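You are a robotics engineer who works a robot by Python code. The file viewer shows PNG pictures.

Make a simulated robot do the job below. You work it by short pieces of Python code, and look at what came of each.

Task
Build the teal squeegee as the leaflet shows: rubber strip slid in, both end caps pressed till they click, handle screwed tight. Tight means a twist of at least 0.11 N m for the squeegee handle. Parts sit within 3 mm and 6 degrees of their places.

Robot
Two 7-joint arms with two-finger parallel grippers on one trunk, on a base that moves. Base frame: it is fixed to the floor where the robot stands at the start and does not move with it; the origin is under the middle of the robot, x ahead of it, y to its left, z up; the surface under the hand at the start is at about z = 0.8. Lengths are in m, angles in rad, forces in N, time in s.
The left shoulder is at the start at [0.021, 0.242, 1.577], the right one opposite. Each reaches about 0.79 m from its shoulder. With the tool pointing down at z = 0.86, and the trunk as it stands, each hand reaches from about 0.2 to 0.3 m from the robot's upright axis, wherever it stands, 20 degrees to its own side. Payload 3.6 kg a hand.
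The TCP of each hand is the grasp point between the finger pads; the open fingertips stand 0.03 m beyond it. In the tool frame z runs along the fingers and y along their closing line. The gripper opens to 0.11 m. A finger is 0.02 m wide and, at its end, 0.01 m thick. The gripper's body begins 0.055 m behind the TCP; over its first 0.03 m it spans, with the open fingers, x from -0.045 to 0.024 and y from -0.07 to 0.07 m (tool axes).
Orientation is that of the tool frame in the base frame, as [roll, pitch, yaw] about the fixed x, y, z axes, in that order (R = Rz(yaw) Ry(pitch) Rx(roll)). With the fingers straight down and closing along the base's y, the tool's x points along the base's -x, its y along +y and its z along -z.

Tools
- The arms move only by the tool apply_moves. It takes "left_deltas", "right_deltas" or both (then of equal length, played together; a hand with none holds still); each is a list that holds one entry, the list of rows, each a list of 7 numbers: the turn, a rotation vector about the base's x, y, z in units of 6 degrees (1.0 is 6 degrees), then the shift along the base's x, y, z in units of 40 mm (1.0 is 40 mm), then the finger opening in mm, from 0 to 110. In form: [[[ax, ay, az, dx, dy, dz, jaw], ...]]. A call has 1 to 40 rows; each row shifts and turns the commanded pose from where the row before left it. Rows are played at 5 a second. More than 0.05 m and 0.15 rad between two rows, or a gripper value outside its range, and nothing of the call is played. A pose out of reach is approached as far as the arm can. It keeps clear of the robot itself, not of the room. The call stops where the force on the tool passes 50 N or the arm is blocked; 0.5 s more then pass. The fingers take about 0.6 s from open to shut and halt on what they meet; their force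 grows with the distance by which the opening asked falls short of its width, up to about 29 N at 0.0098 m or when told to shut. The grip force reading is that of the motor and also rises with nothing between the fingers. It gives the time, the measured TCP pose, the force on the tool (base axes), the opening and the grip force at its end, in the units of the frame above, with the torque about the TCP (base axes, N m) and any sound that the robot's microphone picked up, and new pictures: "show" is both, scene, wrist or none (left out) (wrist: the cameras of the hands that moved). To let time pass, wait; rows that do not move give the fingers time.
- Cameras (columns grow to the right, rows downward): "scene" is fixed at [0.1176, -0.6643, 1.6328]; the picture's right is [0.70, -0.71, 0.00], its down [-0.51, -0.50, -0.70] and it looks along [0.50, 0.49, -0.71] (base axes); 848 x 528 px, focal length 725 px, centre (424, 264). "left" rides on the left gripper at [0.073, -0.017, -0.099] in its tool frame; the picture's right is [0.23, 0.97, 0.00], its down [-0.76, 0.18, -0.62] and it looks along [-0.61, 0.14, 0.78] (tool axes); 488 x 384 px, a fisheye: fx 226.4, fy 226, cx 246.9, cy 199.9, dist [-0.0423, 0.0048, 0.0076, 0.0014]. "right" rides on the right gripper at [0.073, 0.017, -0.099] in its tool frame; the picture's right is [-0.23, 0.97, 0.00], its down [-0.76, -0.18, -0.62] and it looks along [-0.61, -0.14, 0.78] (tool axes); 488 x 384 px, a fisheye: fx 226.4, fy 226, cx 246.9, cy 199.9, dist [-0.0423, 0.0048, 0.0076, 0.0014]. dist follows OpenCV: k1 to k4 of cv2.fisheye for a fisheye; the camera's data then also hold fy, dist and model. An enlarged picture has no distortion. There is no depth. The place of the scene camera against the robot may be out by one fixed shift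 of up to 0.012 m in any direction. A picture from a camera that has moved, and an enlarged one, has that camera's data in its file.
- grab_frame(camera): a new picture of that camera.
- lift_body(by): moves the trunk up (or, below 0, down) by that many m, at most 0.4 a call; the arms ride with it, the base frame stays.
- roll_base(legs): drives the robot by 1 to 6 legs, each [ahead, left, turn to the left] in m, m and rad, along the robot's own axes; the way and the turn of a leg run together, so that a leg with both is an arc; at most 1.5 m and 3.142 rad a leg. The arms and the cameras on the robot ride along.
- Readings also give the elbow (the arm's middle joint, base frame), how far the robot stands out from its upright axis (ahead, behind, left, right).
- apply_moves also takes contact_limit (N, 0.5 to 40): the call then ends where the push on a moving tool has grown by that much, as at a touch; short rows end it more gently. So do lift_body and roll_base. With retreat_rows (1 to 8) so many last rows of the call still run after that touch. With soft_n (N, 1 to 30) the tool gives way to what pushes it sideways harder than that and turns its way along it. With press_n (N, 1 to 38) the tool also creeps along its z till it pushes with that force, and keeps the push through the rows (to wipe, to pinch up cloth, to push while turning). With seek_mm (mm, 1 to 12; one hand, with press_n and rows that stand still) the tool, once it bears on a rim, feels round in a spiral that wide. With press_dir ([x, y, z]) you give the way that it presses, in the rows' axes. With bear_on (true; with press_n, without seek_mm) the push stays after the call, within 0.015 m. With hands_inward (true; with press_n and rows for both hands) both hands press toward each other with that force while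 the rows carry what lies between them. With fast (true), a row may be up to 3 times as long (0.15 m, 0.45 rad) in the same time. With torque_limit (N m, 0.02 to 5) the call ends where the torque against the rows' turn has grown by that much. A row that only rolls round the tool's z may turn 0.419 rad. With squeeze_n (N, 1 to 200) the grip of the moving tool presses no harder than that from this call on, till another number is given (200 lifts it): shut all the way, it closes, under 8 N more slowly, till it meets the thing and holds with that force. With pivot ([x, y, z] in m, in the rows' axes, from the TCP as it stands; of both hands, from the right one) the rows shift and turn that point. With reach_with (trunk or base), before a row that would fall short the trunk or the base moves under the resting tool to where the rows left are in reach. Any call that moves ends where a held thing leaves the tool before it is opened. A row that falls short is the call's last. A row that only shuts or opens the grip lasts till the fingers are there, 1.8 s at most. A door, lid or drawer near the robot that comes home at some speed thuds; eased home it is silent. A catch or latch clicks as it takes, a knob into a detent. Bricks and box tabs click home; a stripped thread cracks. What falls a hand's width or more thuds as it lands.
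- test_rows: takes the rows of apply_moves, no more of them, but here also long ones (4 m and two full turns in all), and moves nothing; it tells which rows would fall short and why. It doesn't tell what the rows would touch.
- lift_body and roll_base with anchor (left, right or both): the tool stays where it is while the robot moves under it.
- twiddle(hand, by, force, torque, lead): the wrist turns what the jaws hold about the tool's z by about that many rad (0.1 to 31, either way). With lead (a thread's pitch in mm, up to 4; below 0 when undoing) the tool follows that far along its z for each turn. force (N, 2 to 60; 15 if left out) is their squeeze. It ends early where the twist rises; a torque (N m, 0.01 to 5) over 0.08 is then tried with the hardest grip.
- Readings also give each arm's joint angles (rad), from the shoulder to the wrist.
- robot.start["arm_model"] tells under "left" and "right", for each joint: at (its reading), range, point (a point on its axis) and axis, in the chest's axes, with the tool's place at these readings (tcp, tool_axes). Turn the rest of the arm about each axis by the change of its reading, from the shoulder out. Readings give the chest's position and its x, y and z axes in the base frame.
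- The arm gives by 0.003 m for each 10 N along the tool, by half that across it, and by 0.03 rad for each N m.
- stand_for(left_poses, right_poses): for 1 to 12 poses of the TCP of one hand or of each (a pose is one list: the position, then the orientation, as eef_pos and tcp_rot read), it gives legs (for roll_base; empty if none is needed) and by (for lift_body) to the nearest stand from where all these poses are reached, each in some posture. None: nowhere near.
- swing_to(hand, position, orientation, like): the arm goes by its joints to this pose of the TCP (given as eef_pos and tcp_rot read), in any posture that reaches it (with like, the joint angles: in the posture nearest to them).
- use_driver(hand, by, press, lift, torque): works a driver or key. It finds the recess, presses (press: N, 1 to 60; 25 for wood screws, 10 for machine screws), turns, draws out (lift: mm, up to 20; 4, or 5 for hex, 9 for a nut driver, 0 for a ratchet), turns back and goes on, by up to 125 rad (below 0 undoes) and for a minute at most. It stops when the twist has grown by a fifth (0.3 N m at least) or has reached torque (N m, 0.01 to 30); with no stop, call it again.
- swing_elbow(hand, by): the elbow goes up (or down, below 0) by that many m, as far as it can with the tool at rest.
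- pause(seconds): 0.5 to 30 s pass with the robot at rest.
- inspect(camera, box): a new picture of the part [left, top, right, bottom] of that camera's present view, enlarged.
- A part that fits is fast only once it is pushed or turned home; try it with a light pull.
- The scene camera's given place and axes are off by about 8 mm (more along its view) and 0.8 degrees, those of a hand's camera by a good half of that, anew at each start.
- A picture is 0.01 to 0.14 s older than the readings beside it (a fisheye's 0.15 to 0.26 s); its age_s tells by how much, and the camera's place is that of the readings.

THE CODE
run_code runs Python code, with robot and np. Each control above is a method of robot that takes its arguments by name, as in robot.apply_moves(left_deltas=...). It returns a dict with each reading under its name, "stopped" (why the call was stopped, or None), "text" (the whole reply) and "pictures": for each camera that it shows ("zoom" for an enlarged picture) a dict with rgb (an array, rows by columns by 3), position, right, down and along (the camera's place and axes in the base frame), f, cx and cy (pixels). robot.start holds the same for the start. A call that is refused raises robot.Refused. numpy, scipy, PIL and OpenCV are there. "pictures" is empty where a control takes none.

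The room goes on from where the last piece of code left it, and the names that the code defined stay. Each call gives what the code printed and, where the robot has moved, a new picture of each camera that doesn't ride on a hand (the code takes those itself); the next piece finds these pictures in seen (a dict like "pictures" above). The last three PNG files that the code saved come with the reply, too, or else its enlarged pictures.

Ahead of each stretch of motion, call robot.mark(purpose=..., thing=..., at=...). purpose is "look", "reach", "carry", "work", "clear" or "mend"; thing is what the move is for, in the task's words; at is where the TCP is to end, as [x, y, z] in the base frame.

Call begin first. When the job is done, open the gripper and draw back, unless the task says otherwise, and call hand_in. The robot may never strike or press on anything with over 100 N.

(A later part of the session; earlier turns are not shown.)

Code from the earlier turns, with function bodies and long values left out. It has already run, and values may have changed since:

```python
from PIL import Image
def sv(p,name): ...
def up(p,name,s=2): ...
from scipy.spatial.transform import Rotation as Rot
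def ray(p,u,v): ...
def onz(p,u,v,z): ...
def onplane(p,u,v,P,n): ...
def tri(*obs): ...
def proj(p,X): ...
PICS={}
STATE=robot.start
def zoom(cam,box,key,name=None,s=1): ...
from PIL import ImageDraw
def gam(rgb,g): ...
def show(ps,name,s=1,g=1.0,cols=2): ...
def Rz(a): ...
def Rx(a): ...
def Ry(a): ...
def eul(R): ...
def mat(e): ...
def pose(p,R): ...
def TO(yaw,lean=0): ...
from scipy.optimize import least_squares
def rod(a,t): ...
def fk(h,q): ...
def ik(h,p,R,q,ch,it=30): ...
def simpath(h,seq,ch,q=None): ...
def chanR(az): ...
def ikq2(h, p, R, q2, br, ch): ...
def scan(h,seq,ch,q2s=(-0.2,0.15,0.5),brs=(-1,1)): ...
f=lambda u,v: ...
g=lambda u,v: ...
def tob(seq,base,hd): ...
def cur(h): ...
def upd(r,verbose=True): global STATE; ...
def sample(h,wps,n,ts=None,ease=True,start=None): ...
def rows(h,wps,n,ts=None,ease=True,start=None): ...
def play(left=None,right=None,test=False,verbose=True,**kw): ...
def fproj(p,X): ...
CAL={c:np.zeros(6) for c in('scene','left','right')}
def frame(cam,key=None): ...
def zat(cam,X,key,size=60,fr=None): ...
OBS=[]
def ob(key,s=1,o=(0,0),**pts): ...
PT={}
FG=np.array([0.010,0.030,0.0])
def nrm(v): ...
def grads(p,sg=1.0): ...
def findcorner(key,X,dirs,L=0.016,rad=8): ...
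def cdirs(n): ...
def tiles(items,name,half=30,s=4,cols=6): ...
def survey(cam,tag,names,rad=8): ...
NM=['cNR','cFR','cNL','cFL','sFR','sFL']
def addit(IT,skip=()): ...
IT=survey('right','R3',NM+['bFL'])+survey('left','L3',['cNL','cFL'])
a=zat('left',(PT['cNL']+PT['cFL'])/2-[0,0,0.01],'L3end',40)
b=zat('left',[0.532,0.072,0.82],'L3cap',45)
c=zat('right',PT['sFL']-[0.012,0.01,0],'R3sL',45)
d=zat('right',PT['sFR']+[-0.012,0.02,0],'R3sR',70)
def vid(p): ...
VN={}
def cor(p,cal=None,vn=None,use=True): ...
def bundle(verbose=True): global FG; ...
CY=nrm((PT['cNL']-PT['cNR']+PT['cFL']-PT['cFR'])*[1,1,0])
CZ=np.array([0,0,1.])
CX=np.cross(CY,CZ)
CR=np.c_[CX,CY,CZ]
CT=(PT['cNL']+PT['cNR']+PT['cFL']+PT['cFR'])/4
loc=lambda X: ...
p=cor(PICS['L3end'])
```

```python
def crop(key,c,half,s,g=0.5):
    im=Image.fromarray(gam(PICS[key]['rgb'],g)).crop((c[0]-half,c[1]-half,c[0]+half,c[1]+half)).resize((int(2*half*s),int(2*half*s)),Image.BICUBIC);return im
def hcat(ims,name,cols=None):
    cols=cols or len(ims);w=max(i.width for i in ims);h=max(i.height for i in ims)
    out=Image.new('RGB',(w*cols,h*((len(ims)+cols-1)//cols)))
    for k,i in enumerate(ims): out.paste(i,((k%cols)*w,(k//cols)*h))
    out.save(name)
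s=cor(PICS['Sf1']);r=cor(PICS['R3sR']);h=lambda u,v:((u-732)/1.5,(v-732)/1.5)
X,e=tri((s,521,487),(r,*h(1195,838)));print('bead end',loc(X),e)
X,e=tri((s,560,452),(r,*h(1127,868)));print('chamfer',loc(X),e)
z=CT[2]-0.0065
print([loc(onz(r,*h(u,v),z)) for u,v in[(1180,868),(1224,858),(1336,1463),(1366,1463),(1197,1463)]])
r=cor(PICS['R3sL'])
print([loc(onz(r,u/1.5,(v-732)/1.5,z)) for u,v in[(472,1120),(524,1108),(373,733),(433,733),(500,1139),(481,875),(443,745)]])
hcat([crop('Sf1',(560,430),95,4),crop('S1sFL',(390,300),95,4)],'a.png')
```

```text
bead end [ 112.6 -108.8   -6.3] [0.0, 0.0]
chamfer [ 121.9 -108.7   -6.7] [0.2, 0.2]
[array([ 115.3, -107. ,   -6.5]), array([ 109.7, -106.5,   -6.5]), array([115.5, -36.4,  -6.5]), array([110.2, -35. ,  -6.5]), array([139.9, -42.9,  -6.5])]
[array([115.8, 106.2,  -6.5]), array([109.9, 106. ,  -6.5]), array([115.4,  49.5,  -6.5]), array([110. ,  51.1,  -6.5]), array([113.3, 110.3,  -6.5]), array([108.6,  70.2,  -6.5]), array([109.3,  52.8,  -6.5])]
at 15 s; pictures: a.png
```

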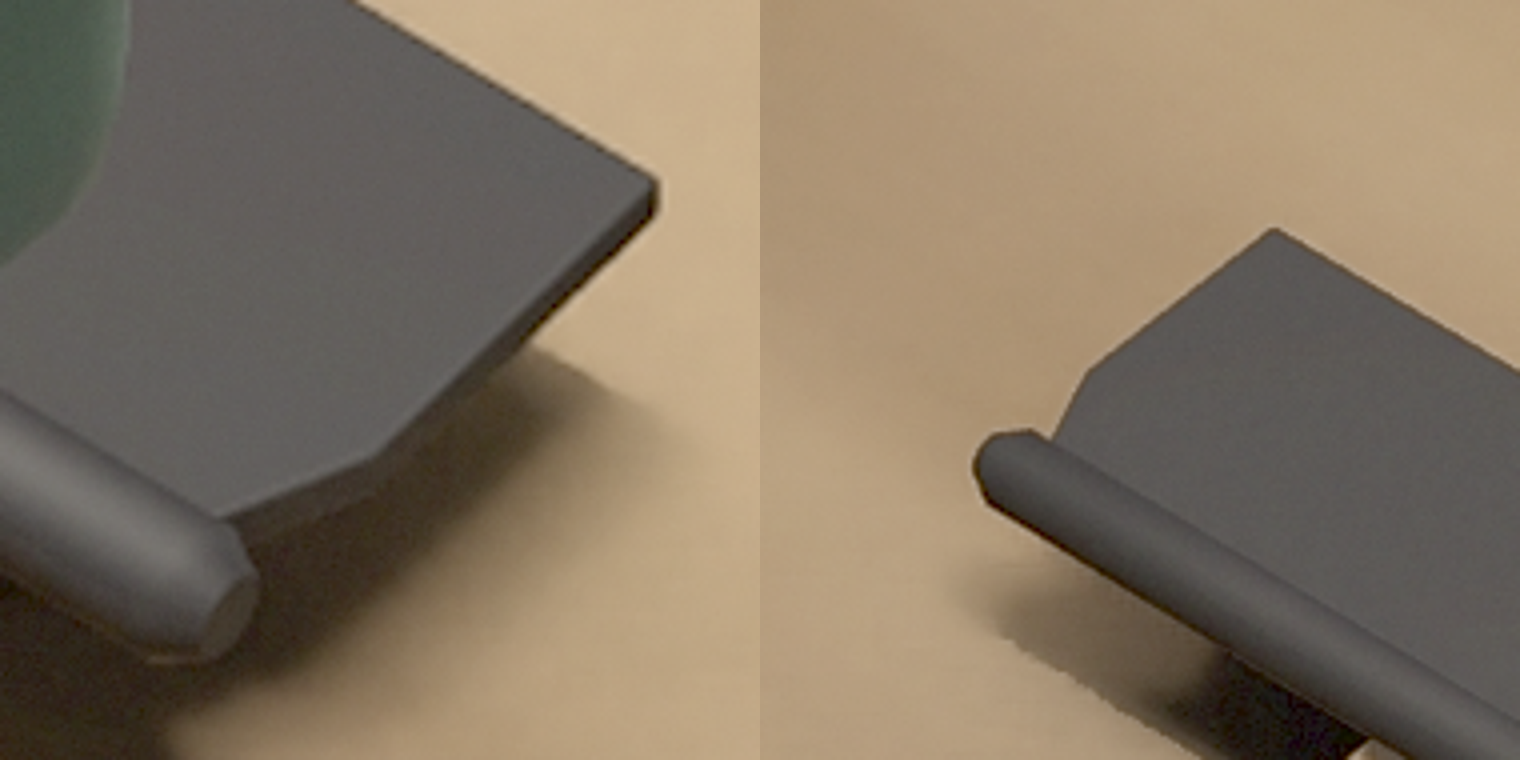

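```python
YAW=np.degrees(np.arctan2(CX[1],CX[0]))
W=lambda x,y,z:CT+CR@(np.array([x,y,z])/1000.)
Rs=TO(90+YAW,-20)
Pg=W(124.8,20,-6.7)-0.0245*Rs[:,2]
def rep(h):
    P,R=cur(h);print(h,'loc',loc(P),'pos',P,'rot',STATE[h+'_tcp_rot'],'F',STATE[h+'_ft_force'],'T',STATE[h+'_torque'],'open',STATE[h+'_opening'],'g',STATE[h+'_grasp_force'],'q',STATE[h+'_joint angles'],'elb',STATE[h+'_elbow'],'stop',STATE['stopped'])
def err(h,P,R):
    p,r=cur(h);print(h,'err mm',np.round((p-P)*1000,1),'mrad',np.round(Rot.from_matrix(r@R.T).as_rotvec()*1000,1))
robot.mark(purpose='reach',thing='rubber strip',at=list(map(float,Pg)))
play(right=rows('right',[(Pg+[0,-0.004,0.03],Rs,48),(Pg,Rs,44)],9,ts=[0.62,1]),verbose=False)
rep('right');err('right',Pg,Rs)
fr=frame('right','R4')
a=zat('right',PT['sFL']-[0.012,0,0],'R4sL',40,fr);b=zat('right',W(124.8,15,-6.7),'R4g',110,fr)
show([fr,a,b],'a.png',1.4,0.6)
```

```text
right loc [125.4  11.7  17.5] pos [ 0.625  -0.0546  0.8523] rot [-3.139, 0.35, -1.451] F [0.0, -0.8, -0.9] T [-0.02, 0.01, 0.02] open 0.0448 g 0.1 q [0.703, 0.136, -0.874, 1.084, 1.293, -1.503, -0.552] elb [0.4115, -0.3076, 1.0815] stop None
right err mm [0.6 0.1 1.2] mrad [ 1.2 -2.3  3.4]
at 18 s; pictures: scene, a.png
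```

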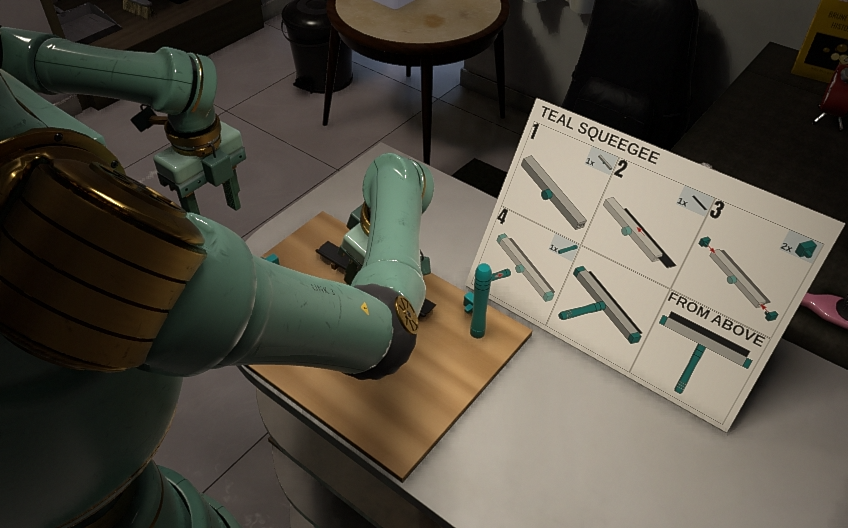

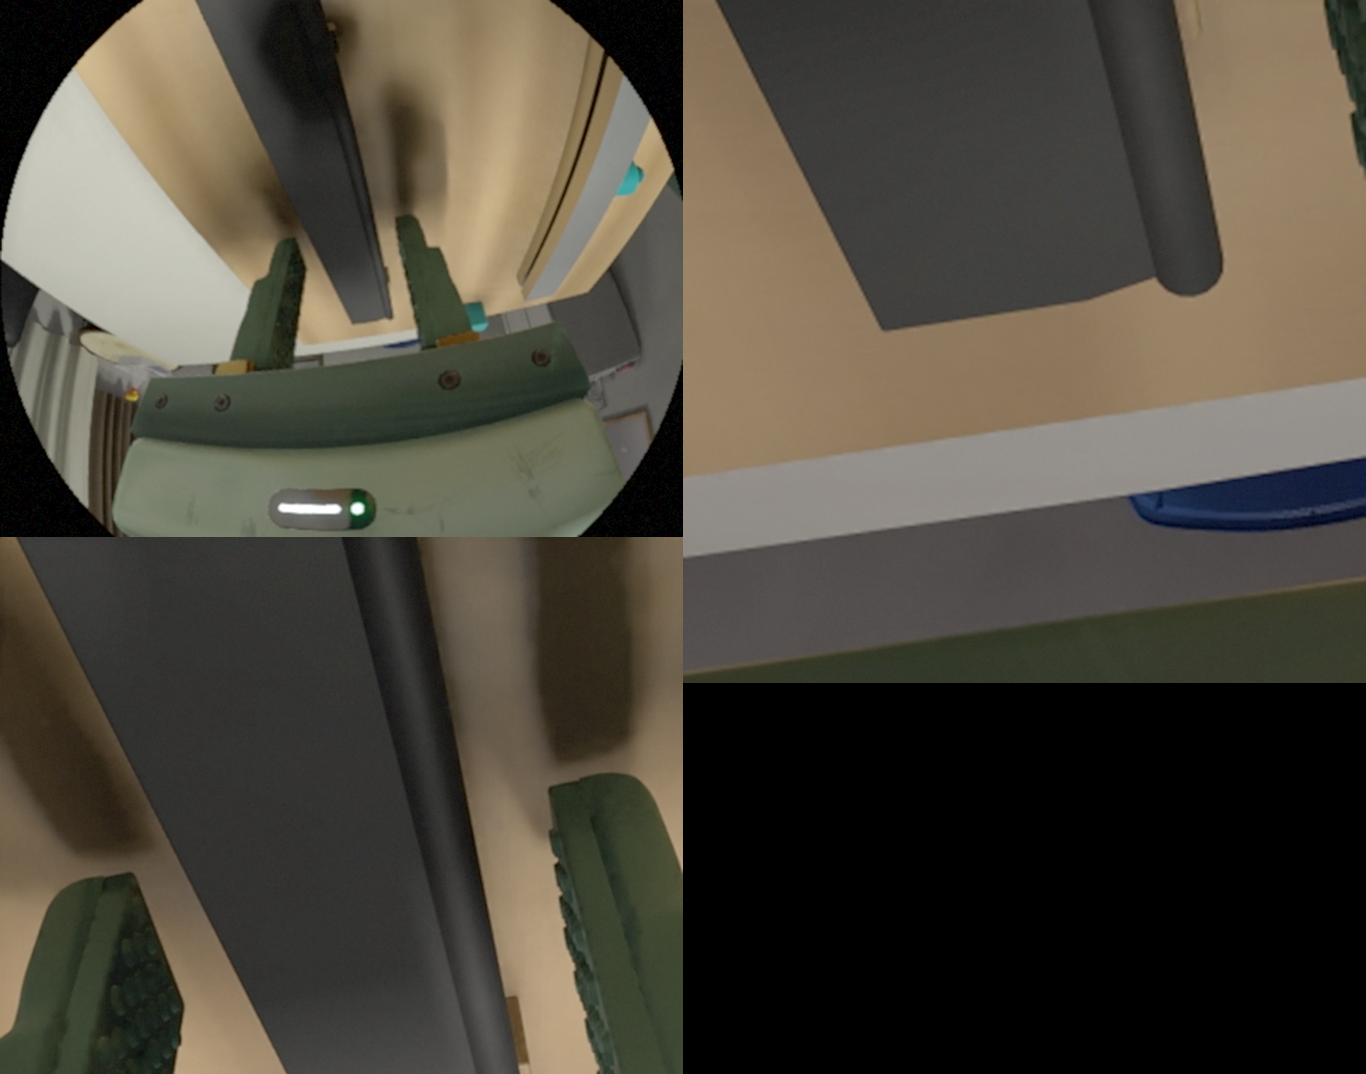

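```python
ob('R4sL',1.4,(683,0),sFL=(883,331))
p=cor(PICS['R4g']);z=CT[2]-0.0065
print([loc(onz(p,u/1.4,(v-537)/1.4,z)) for u,v in[(19,538),(287,1073),(343,538),(417,538),(473,1073),(519,1073)]])
print(fproj(cor(PICS['R4sL']),PT['sFL'])*1.4+[683,0])
P,R=cur('right')
for sy in(-1,1):print(fproj(p,P+R@[FG[0],sy*(0.0224+FG[2]),FG[1]])*1.4+[0,537])
def overlay(key,lines=(),pts=(),s=1.5,g=0.6,use=True):
    p=cor(PICS[key],use=use);im=Image.fromarray(gam(p['rgb'],g));im=im.resize((int(im.width*s),int(im.height*s)),Image.LANCZOS);d=ImageDraw.Draw(im)
    for L in lines: d.line([tuple(fproj(p,X)*s) for X in L],fill=(255,40,40),width=1)
    for X in pts:
        x,y=fproj(p,X)*s;d.ellipse([x-2.5,y-2.5,x+2.5,y+2.5],outline='red')
    return im
zat('right',(PT['cFL']+PT['cNL'])/2,'R4cL',50,fr)
hcat([overlay('R4cL',pts=[PT['cFL'],PT['cNL'],W(13,110,-22),W(13,110,-11)])],'a.png')
```

```text
[array([139.2, -34.5,  -6.5]), array([139.2,  49.4,  -6.5]), array([115.3, -28.1,  -6.5]), array([109.7, -26.6,  -6.5]), array([115.8,  57.4,  -6.5]), array([109.8,  59.4,  -6.5])]
[884.2998 345.8609]
[122.3519 870.2048]
[536.156 786.889]
at 18 s; pictures: a.png
```

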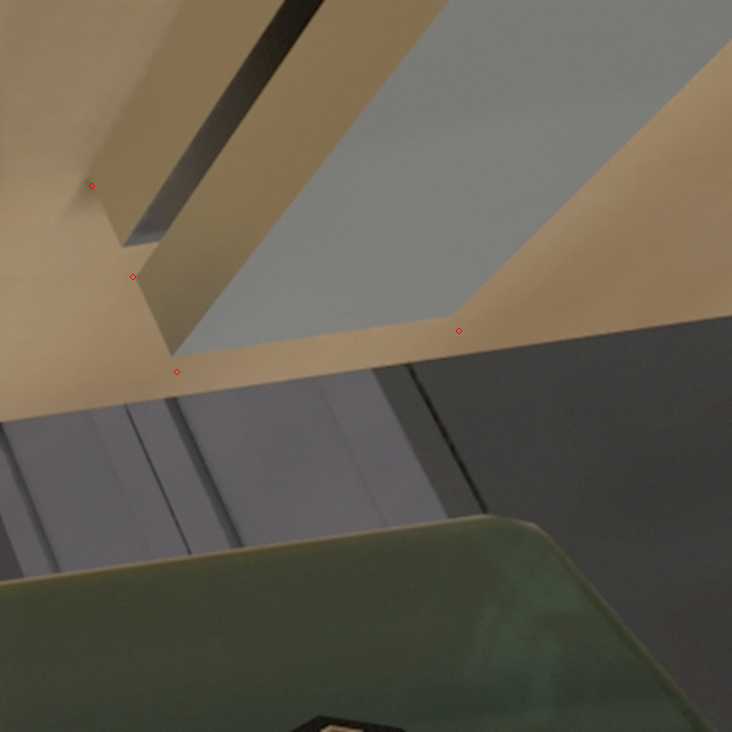

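```python
seenv=set()
for k,p in PICS.items():
    if p['cam']!='scene' and 'tcp' in p and vid(p) not in seenv:
        seenv.add(vid(p));R=mat(p['rot']);M=np.c_[p['right'],p['down'],p['along']]
        print(k,np.round(R.T@(p['position']-p['tcp'])*1000,2),np.round(Rot.from_matrix(R.T@M).as_rotvec(),4))
r=robot.grab_frame(camera='right');print(r['text'])
```

```text
R0h [ 75.53  17.24 -98.69] [-0.4806 -0.6017  1.7231]
L0h [ 71.93 -18.54 -99.49] [-0.5687 -0.4506  1.2884]
R1cNL [  74.12   17.83 -100.85] [-0.4797 -0.603   1.722 ]
R2cNL [ 74.07  18.28 -99.58] [-0.4783 -0.6022  1.724 ]
L2cNR [ 71.19 -17.59 -97.9 ] [-0.5657 -0.4521  1.2887]
R3cNL [  72.21   19.88 -101.31] [-0.4759 -0.6041  1.7234]
L3cNL [ 73.37 -16.8  -98.61] [-0.5676 -0.4514  1.2874]
R4sL [ 74.62  19.07 -97.87] [-0.4774 -0.605   1.7243]
taken
at 18 s; pictures: none, as the robot has not moved
```

```python
MOUNT={}
for h,sg in(('left',-1),('right',1)):
    r_=nrm([-sg*0.2279,0.9737,0]);a_=nrm([-0.6076,-sg*0.1422,0.7815]);a_=nrm(a_-r_*(a_@r_))
    MOUNT[h]=(np.array([0.07303,sg*0.0171,-0.099]),np.c_[r_,np.cross(a_,r_),a_])
def fuse(p):
    if p['cam']=='scene' or p.get('fused') or 'tcp' not in p:return p
    t,M0=MOUNT[p['cam']];M=np.c_[p['right'],p['down'],p['along']]
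    R=Rot.from_matrix(np.array([M@M0.T,mat(p['rot'])])).mean().as_matrix()
    P=(p['tcp']+p['position']-R@t)/2
    p.update(tcp=P,rot=eul(R),position=P+R@t,fused=True);p['right'],p['down'],p['along']=(R@M0).T
    return p
def zoom(cam,box,key,name=None,s=1):
    p=robot.inspect(camera=cam,box=[int(round(b)) for b in box])['pictures']['zoom'];p['cam']=cam
    if cam!='scene':p['tcp']=np.array(STATE[cam+'_eef_pos']);p['rot']=np.array(STATE[cam+'_tcp_rot']);p['open']=STATE[cam+'_opening']
    PICS[key]=fuse(p);return p
def frame(cam,key=None):
    p=robot.grab_frame(camera=cam)['pictures'][cam];p['cam']=cam
    if cam!='scene':p['tcp']=np.array(STATE[cam+'_eef_pos']);p['rot']=np.array(STATE[cam+'_tcp_rot']);p['open']=STATE[cam+'_opening']
    if key:PICS[key]=p
    return fuse(p)
for p in PICS.values():fuse(p)
for k in('Sf1','Sf2'):PICS[k]['tcp']=PICS['R0h']['tcp'];PICS[k]['rot']=PICS['R0h']['rot']
PICS['R4g']['open']=0.0448
ob('R4cL',1.5,cFL=(173,356),cNL=(452,316));ob('R4g',1.4,(0,537),Ppm=(134,872),Ppp=(548,787),Pmm=(185,1006))
VN.clear();bundle()
CY=nrm((PT['cNL']-PT['cNR']+PT['cFL']-PT['cFR'])*[1,1,0]);CX=np.cross(CY,CZ);CR=np.c_[CX,CY,CZ]
CT=(PT['cNL']+PT['cNR']+PT['cFL']+PT['cFR'])/4;YAW=np.degrees(np.arctan2(CX[1],CX[0]));print(CT,YAW)
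def toolof(key):
    p=PICS[key];a=cor(p,use=False);b=cor(p);Ma=np.c_[a['right'],a['down'],a['along']];Mb=np.c_[b['right'],b['down'],b['along']];D=Mb@Ma.T
    return b['position']+D@(p['tcp']-a['position']),D@mat(p['rot'])
P,R=toolof('R4g');print('pad point',loc(P+0.0245*R[:,2]),loc(PT['sFL']),loc(PT['sFR']),Rot.from_matrix(R@TO(90+YAW,-20).T).as_rotvec())
```

```text
cost 27.719831331912758 131
scene [-0.058   0.7033 -0.3754] [-4.7243 -9.2719 18.967 ] sd [1.4 1.3 1.8 1.1 1.2 2.1]
left [-0.1833  0.7506  0.0577] [-6.063  -2.3955  1.9491] sd [1.6 1.5 1.6 0.3 0.5 0.8]
right [-0.165  -0.1405 -0.2191] [-1.1641 -5.7083 -0.2499] sd [1.6 1.6 1.4 0.3 0.5 0.8]
FG [0.0096 0.03   0.0005]
left [0.319  0.1076 1.1687] [ 0.2 -0.4 -0.2 -0.1 -0.3 -0.1]
left [0.3196 0.1069 1.1689] [ 0.3  0.6 -0.   0.3 -0.3 -0.1]
left [0.4592 0.1781 1.3093] [-0.6  0.4  0.6  0.3  0.5  0.4]
left [0.4603 0.1769 1.0542] [ 0.2 -0.1 -0.  -0.1 -0.2 -0.1]
right [ 0.3594 -0.2647  1.2635] [ 0.1  0.3 -0.7 -0.2  0.1  0. ]
right [ 0.4531 -0.1733  1.2873] [-2.8  0.3  0.5  0.3  0.4  0.3]
right [ 0.6121 -0.1937  1.2885] [ 1.1 -0.8 -0.4 -0.6 -0.5 -0.1]
right [ 0.6124 -0.1941  1.0335] [-0.  -0.6 -0.2 -0.4  0.   0. ]
right [ 0.6191 -0.1591  0.9194] [-0.2  0.3  0.8  0.2  0.5 -0.1]
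bFL [0.6797 0.1196 0.8107] [0.6 0.9 1.2]
bFR [ 0.7268 -0.2977  0.8107] [0.9 0.9 1.2]
bNR [ 0.4291 -0.3292  0.8107] [1.3 1.  1.2]
cFL [0.5021 0.0292 0.8335] [0.3 0.3 0.8]
cFR [ 0.5267 -0.1895  0.8336] [0.5 0.5 0.8]
cNL [0.4763 0.0264 0.8335] [0.3 0.3 0.8]
cNR [ 0.5008 -0.1923  0.8335] [0.4 0.5 0.8]
hT [ 0.6653 -0.2441  0.9466] [0.7 0.7 1. ]
sFL [0.6282 0.0422 0.8276] [0.4 0.5 0.8]
sFR [ 0.6525 -0.1741  0.8276] [0.5 0.6 0.9]
t1 [ 0.3525 -0.3062  0.0011] [1.7 1.8 6. ]
t2 [0.2868 0.288  0.0011] [1.4 2.9 6. ]
  res Lf1 Pmm [-1.3  3. ] [-0.2  0.4]
[ 0.5015 -0.0815  0.8335] 6.402885111618736
pad point [124.6  21.1  -4.5] [139.7 108.8  -5.9] [ 139.7 -108.8   -5.9] [ 0.0014 -0.002   0.0064]
at 18 s; pictures: none, as the robot has not moved
```

```python
EST={'right':toolof('R4g'),'left':toolof('L3end')}
def go(n,left=None,right=None,tl=None,tr=None,ease=True,test=False,**kw):
    a={}
    if left: a['left']=rows('left',left,n,tl,ease,EST['left'])
    if right: a['right']=rows('right',right,n,tr,ease,EST['right'])
    r=play(**a,test=test,verbose=False,**kw)
    if test:return r
    for h,w in(('left',left),('right',right)):
        if w:
            rep(h);err(h,w[-1][0],w[-1][1])
            EST[h]=(np.array(w[-1][0],float),w[-1][1]) if not(r['stopped'] or 'press_n' in kw or 'soft_n' in kw) else cur(h)
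    ex=[l for l in r['text'].split('\n') if not l.startswith(('left_','right_','trunk','robot x','stands','chest'))];print(ex)
    return r
Rs=TO(90+YAW,-20);Pg=W(124.8,21,-6.8)-0.0245*Rs[:,2]
go(5,right=[(Pg,Rs,36),(Pg,Rs,15),(Pg,Rs,15)],tr=[0.4,0.8,1],ease=False)
fr=frame('right','R5')
a=zat('right',PT['sFL']-[0.012,0,0],'R5sL',40,fr);b=zat('right',W(124.8,15,-6.7),'R5g',110,fr);c=zat('right',(PT['cFL']+PT['cNL'])/2,'R5cL',50,fr)
show([a,b,c],'a.png',1.4,0.6)
```

```text
right loc [123.7  12.3  15.8] pos [ 0.623  -0.0555  0.8493] rot [3.14, 0.349, -1.463] F [-0.4, -0.5, 0.8] T [0.07, -0.03, -0.03] open 0.0287 g 28.2 q [0.705, 0.131, -0.874, 1.072, 1.293, -1.501, -0.546] elb [0.4131, -0.3034, 1.0803] stop None
right err mm [-1.1 -0.4 -0.5] mrad [-0.2  1.5 -3.4]
['clock: 19.2', "right joints allow a turn about the tool's z of: [3.665, -2.443]"]
at 19 s; pictures: scene, a.png
```

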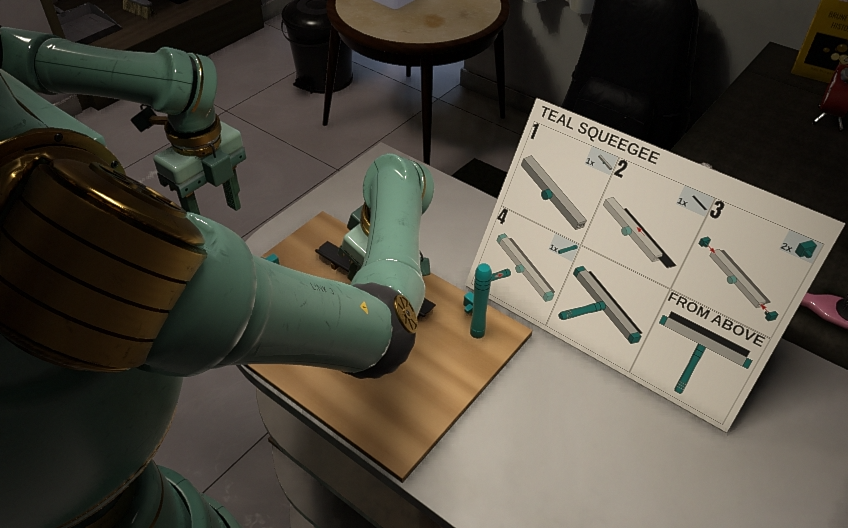

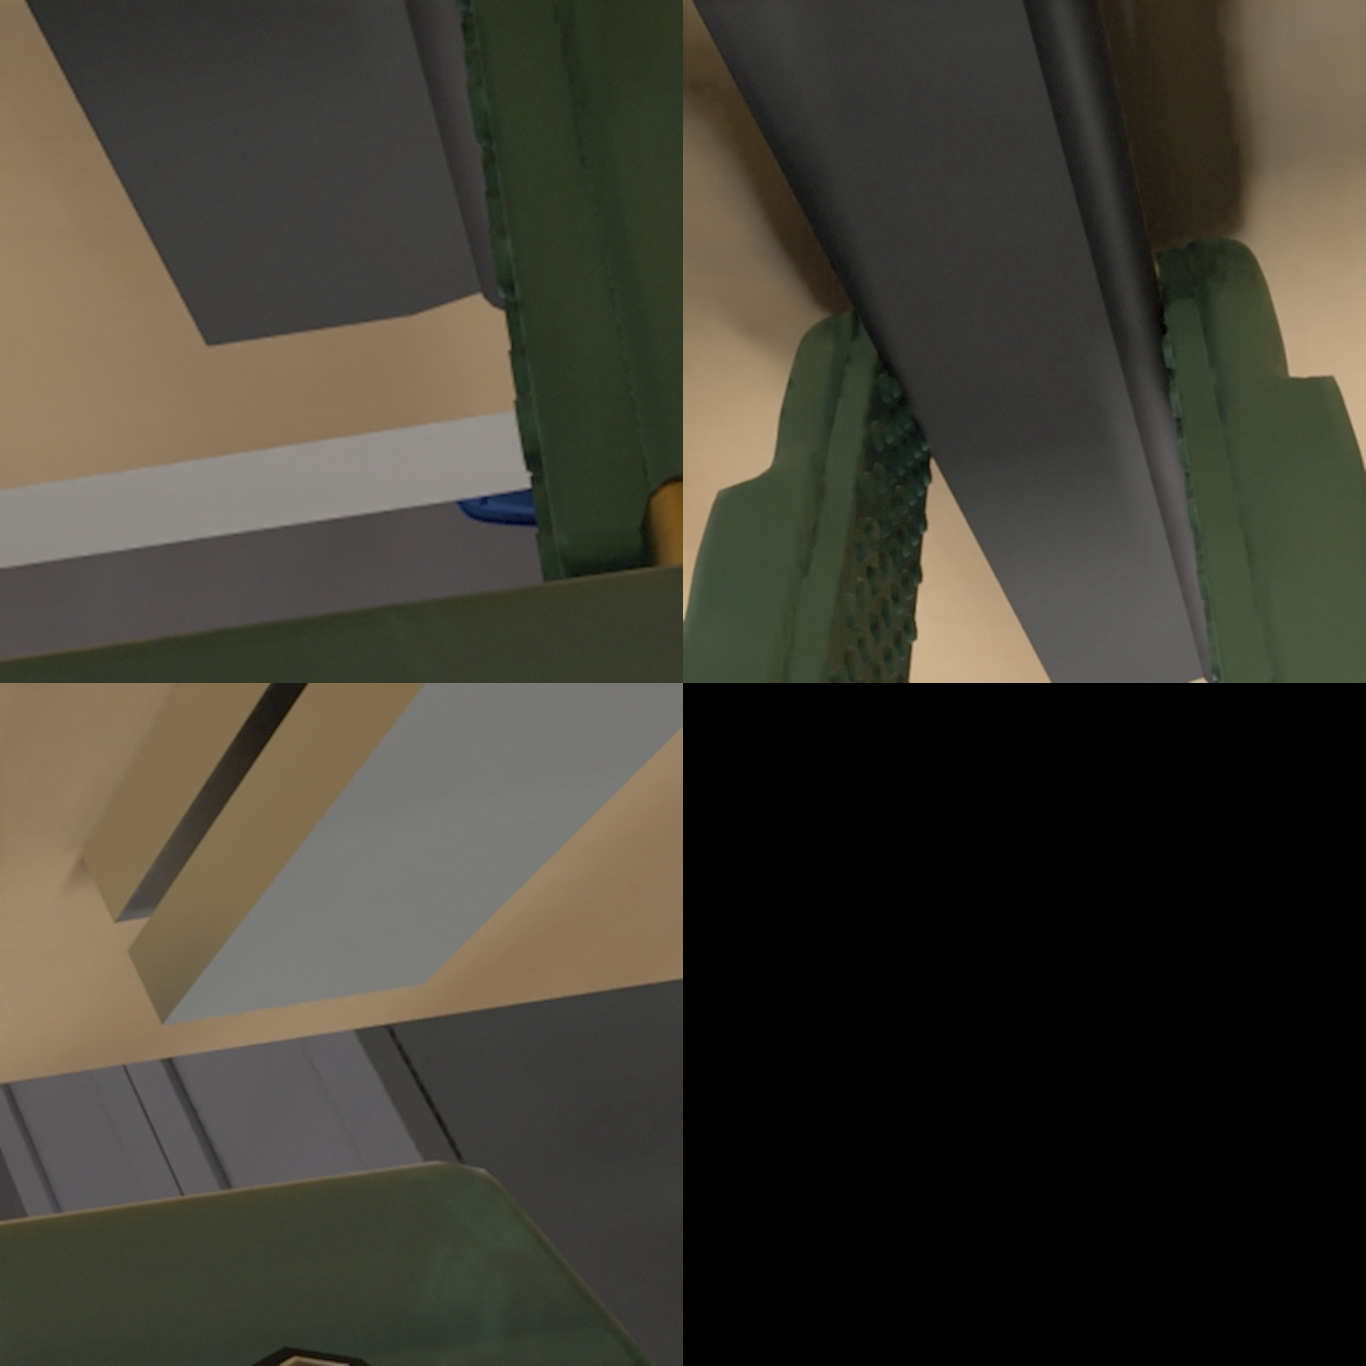

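```python
ob('R5cL',1.4,(0,683),cFL=(162,1025),cNL=(425,984))
RL=TO(-90+YAW)
sp=lambda x,y,z:W(x,y,z)-0.0245*Rs[:,2]
wr=[(sp(124,21,8),Rs,15),(sp(72,2,24),Rs,15),(sp(36,-90,32),Rs,15),(sp(17.7,-208,32),Rs,15)]
wl=[(W(3,170,116),RL,54),(W(0,26,68),RL,46)]
go(16,left=wl,right=wr,tl=[0.35,1],tr=[0.12,0.36,0.65,1],test=True)
go(16,left=[(W(-18,26,62),RL,46),(W(-18,26,85),RL,46)],right=wr+[(W(-12,-120,63),TO(90+YAW),15)],test=True)
```

```text
left_deltas max step 0.02252203138741529 0.002461151146013027
right_deltas max step 0.029253994598871205 0.0
every row is in reach
left_deltas max step 0.02411555813799696 0.0009751540237356561
right_deltas max step 0.03970953177688216 0.09119366309795804
every row is in reach
at 19 s; pictures: scene
```

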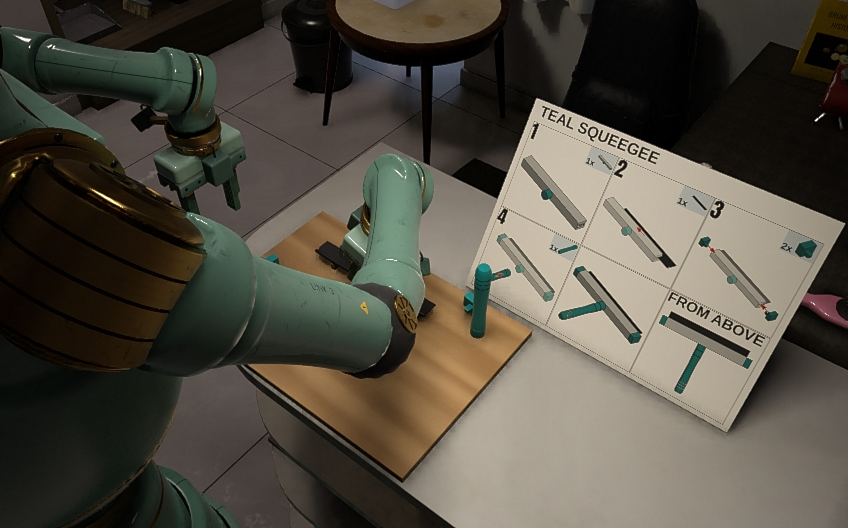

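```python
robot.mark(purpose='carry',thing='rubber strip',at=list(map(float,sp(17.7,-208,-11))))
go(16,left=wl,right=wr,tl=[0.35,1],tr=[0.12,0.36,0.65,1])
IT=survey('right','R6',['cNR','cFR'],rad=10)+survey('left','L6',['cNL','cFL'],rad=10)
tiles(IT,'b.png')
show([PICS['L6'],PICS['R6']],'a.png',1.5,0.7)
```

```text
left loc [-0.5 25.5 67. ] pos [ 0.4981 -0.0563  0.9005] rot [3.139, -0.005, 1.68] F [-0.6, 1.0, -0.4] T [0.02, 0.0, 0.04] open 0.0466 g 0.1 q [0.845, 0.126, -1.389, 1.552, 1.431, -1.953, 0.415] elb [0.3832, 0.2082, 1.1037] stop None
left err mm [-0.5 -0.6 -1. ] mrad [ 5.3 -2.  -2.6]
right loc [  17.6 -216.5   53.5] pos [ 0.5431 -0.2947  0.887 ] rot [3.138, 0.349, -1.463] F [0.3, -0.8, -0.2] T [-0.01, 0.01, -0.02] open 0.0287 g 28.5 q [0.335, 0.855, -0.663, 1.756, 1.599, -1.531, -0.62] elb [0.3147, -0.5196, 1.1167] stop None
right err mm [-0.1 -0.1 -1.6] mrad [-0.4  3.3 -2.7]
['clock: 22.8', "left joints allow a turn about the tool's z of: [3.316, -2.793]", "right joints allow a turn about the tool's z of: [3.491, -2.269]"]
at 23 s; pictures: scene, b.png, a.png
```

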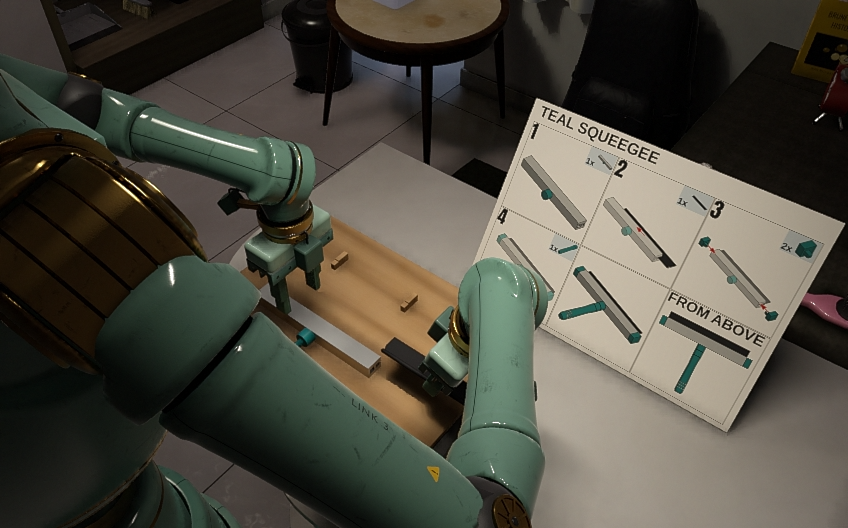

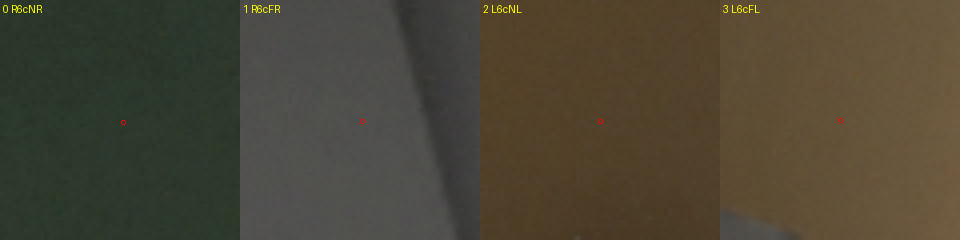

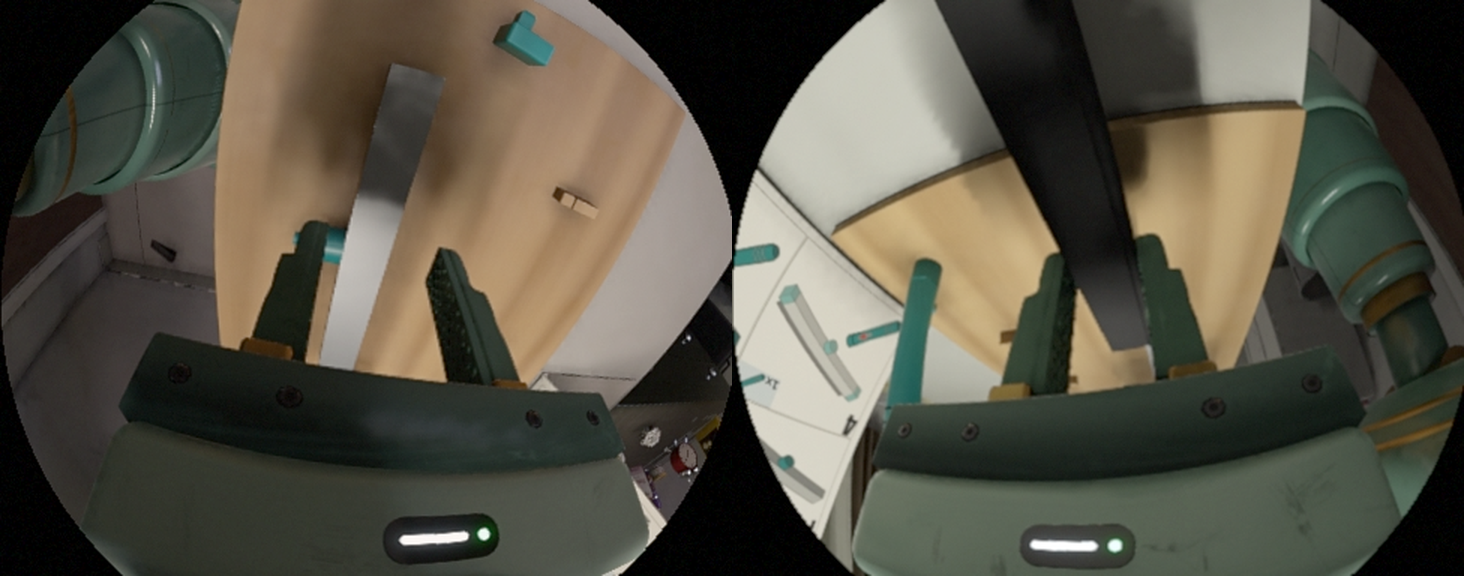

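```python
p=cor(PICS['R0'])
print(onz(p,117,2,0),onz(p,163,100,0),onz(p,83,163,0.8))
a=zoom('right',[330,0,488,160],'tmp')
hcat([overlay('L6cNL',pts=[PT['cNL'],PT['cFL']]),overlay('tmp')],'a.png')
print(fproj(cor(PICS['L6cNL']),PT['cNL'])*1.5,PICS['L6cNL']['f'])
```

```text
[-0.2244 -0.8854  0.    ] [ 0.4998 -0.8028  0.    ] [ 0.4758 -0.7741  0.8   ]
[343.7184 426.4584] 894.5
at 23 s; pictures: a.png
```

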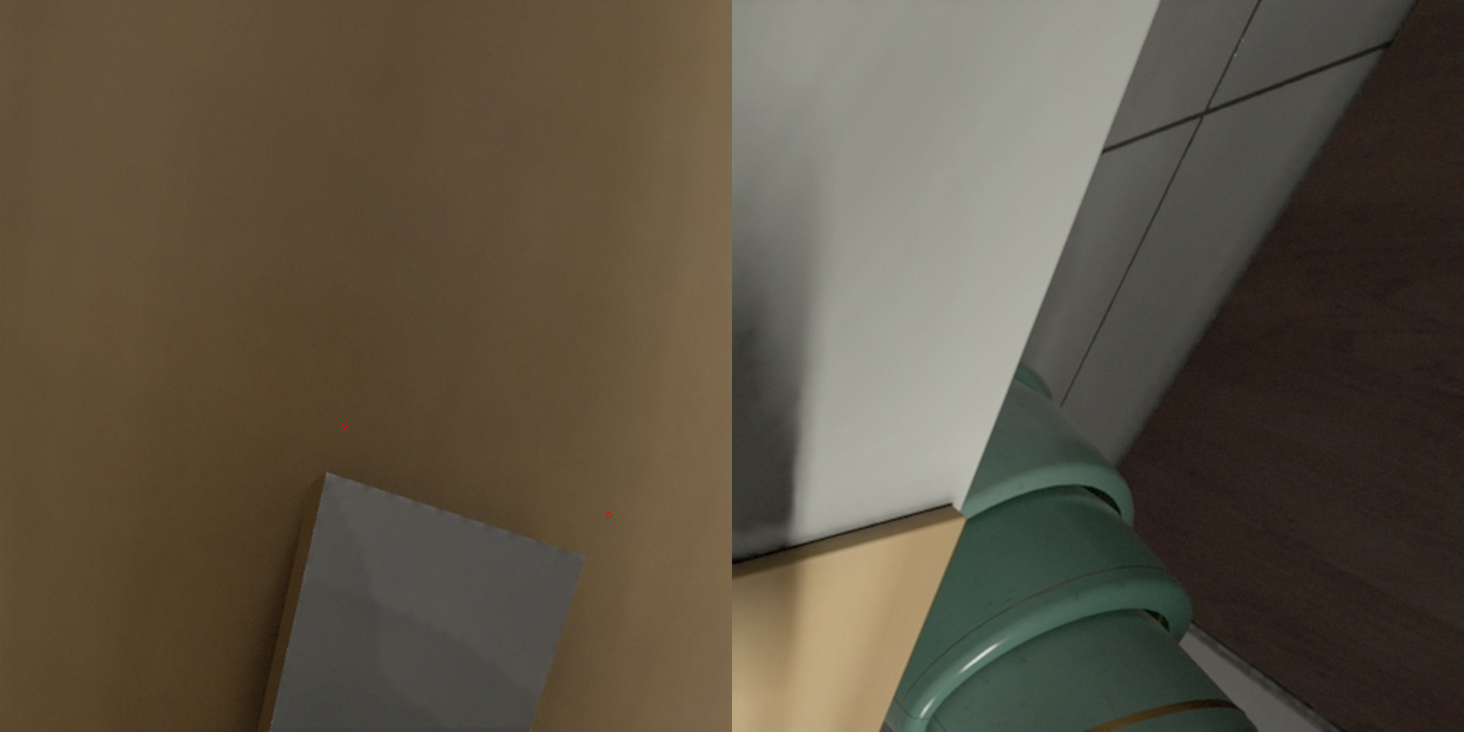

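```python
IT=survey('scene','S6',['cNR','cFR'])
for k,n,u,v in IT:print(n,loc(onz(cor(PICS[k]),u,v,CT[2])))
p=cor(PICS['L6cNL']);print(loc(onz(p,326/1.5,472/1.5,CT[2])),loc(onz(p,586/1.5,557/1.5,CT[2])))
raw=robot.grab_frame(camera='left')['pictures']['left'];print(raw['position'],PICS['L6']['position'],loc(PICS['L6']['tcp']),PICS['L6']['rot'],raw['age_s'])
fr=PICS['L6'];P,R=fr['tcp'],mat(fr['rot'])
pads=lambda P,R,o:[P+R@[sx*FG[0],sy*(o/2+FG[2]),FG[1]] for sx in(1,-1) for sy in(-1,1)]
zat('left',P+R@[0,-0.024,0.025],'L6f1',60,fr);zat('left',P+R@[0,0.024,0.025],'L6f2',60,fr);zat('scene',P+R@[0,0,0.02],'S6f',70);zat('left',[0.532,0.072,0.825],'L6cap',60,fr)
pp=pads(P,R,0.0466)
hcat([overlay('L6f1',pts=pp),overlay('L6f2',pts=pp)],'a.png');overlay('S6f',pts=pp).save('b.png');overlay('L6cap').save('c.png')
```

```text
cNR [ -13.2 -109.9   -0. ]
cFR [  13.  -109.9   -0. ]
[-13.7 106.7   0. ] [ 12.1 106.6   0. ]
[0.4726 0.014  1.0001] [0.4728 0.014  0.9999] [-0.7 25.5 67.1] [ 3.1394 -0.0041  1.6806] 0.212
at 23 s; pictures: a.png, b.png, c.png
```

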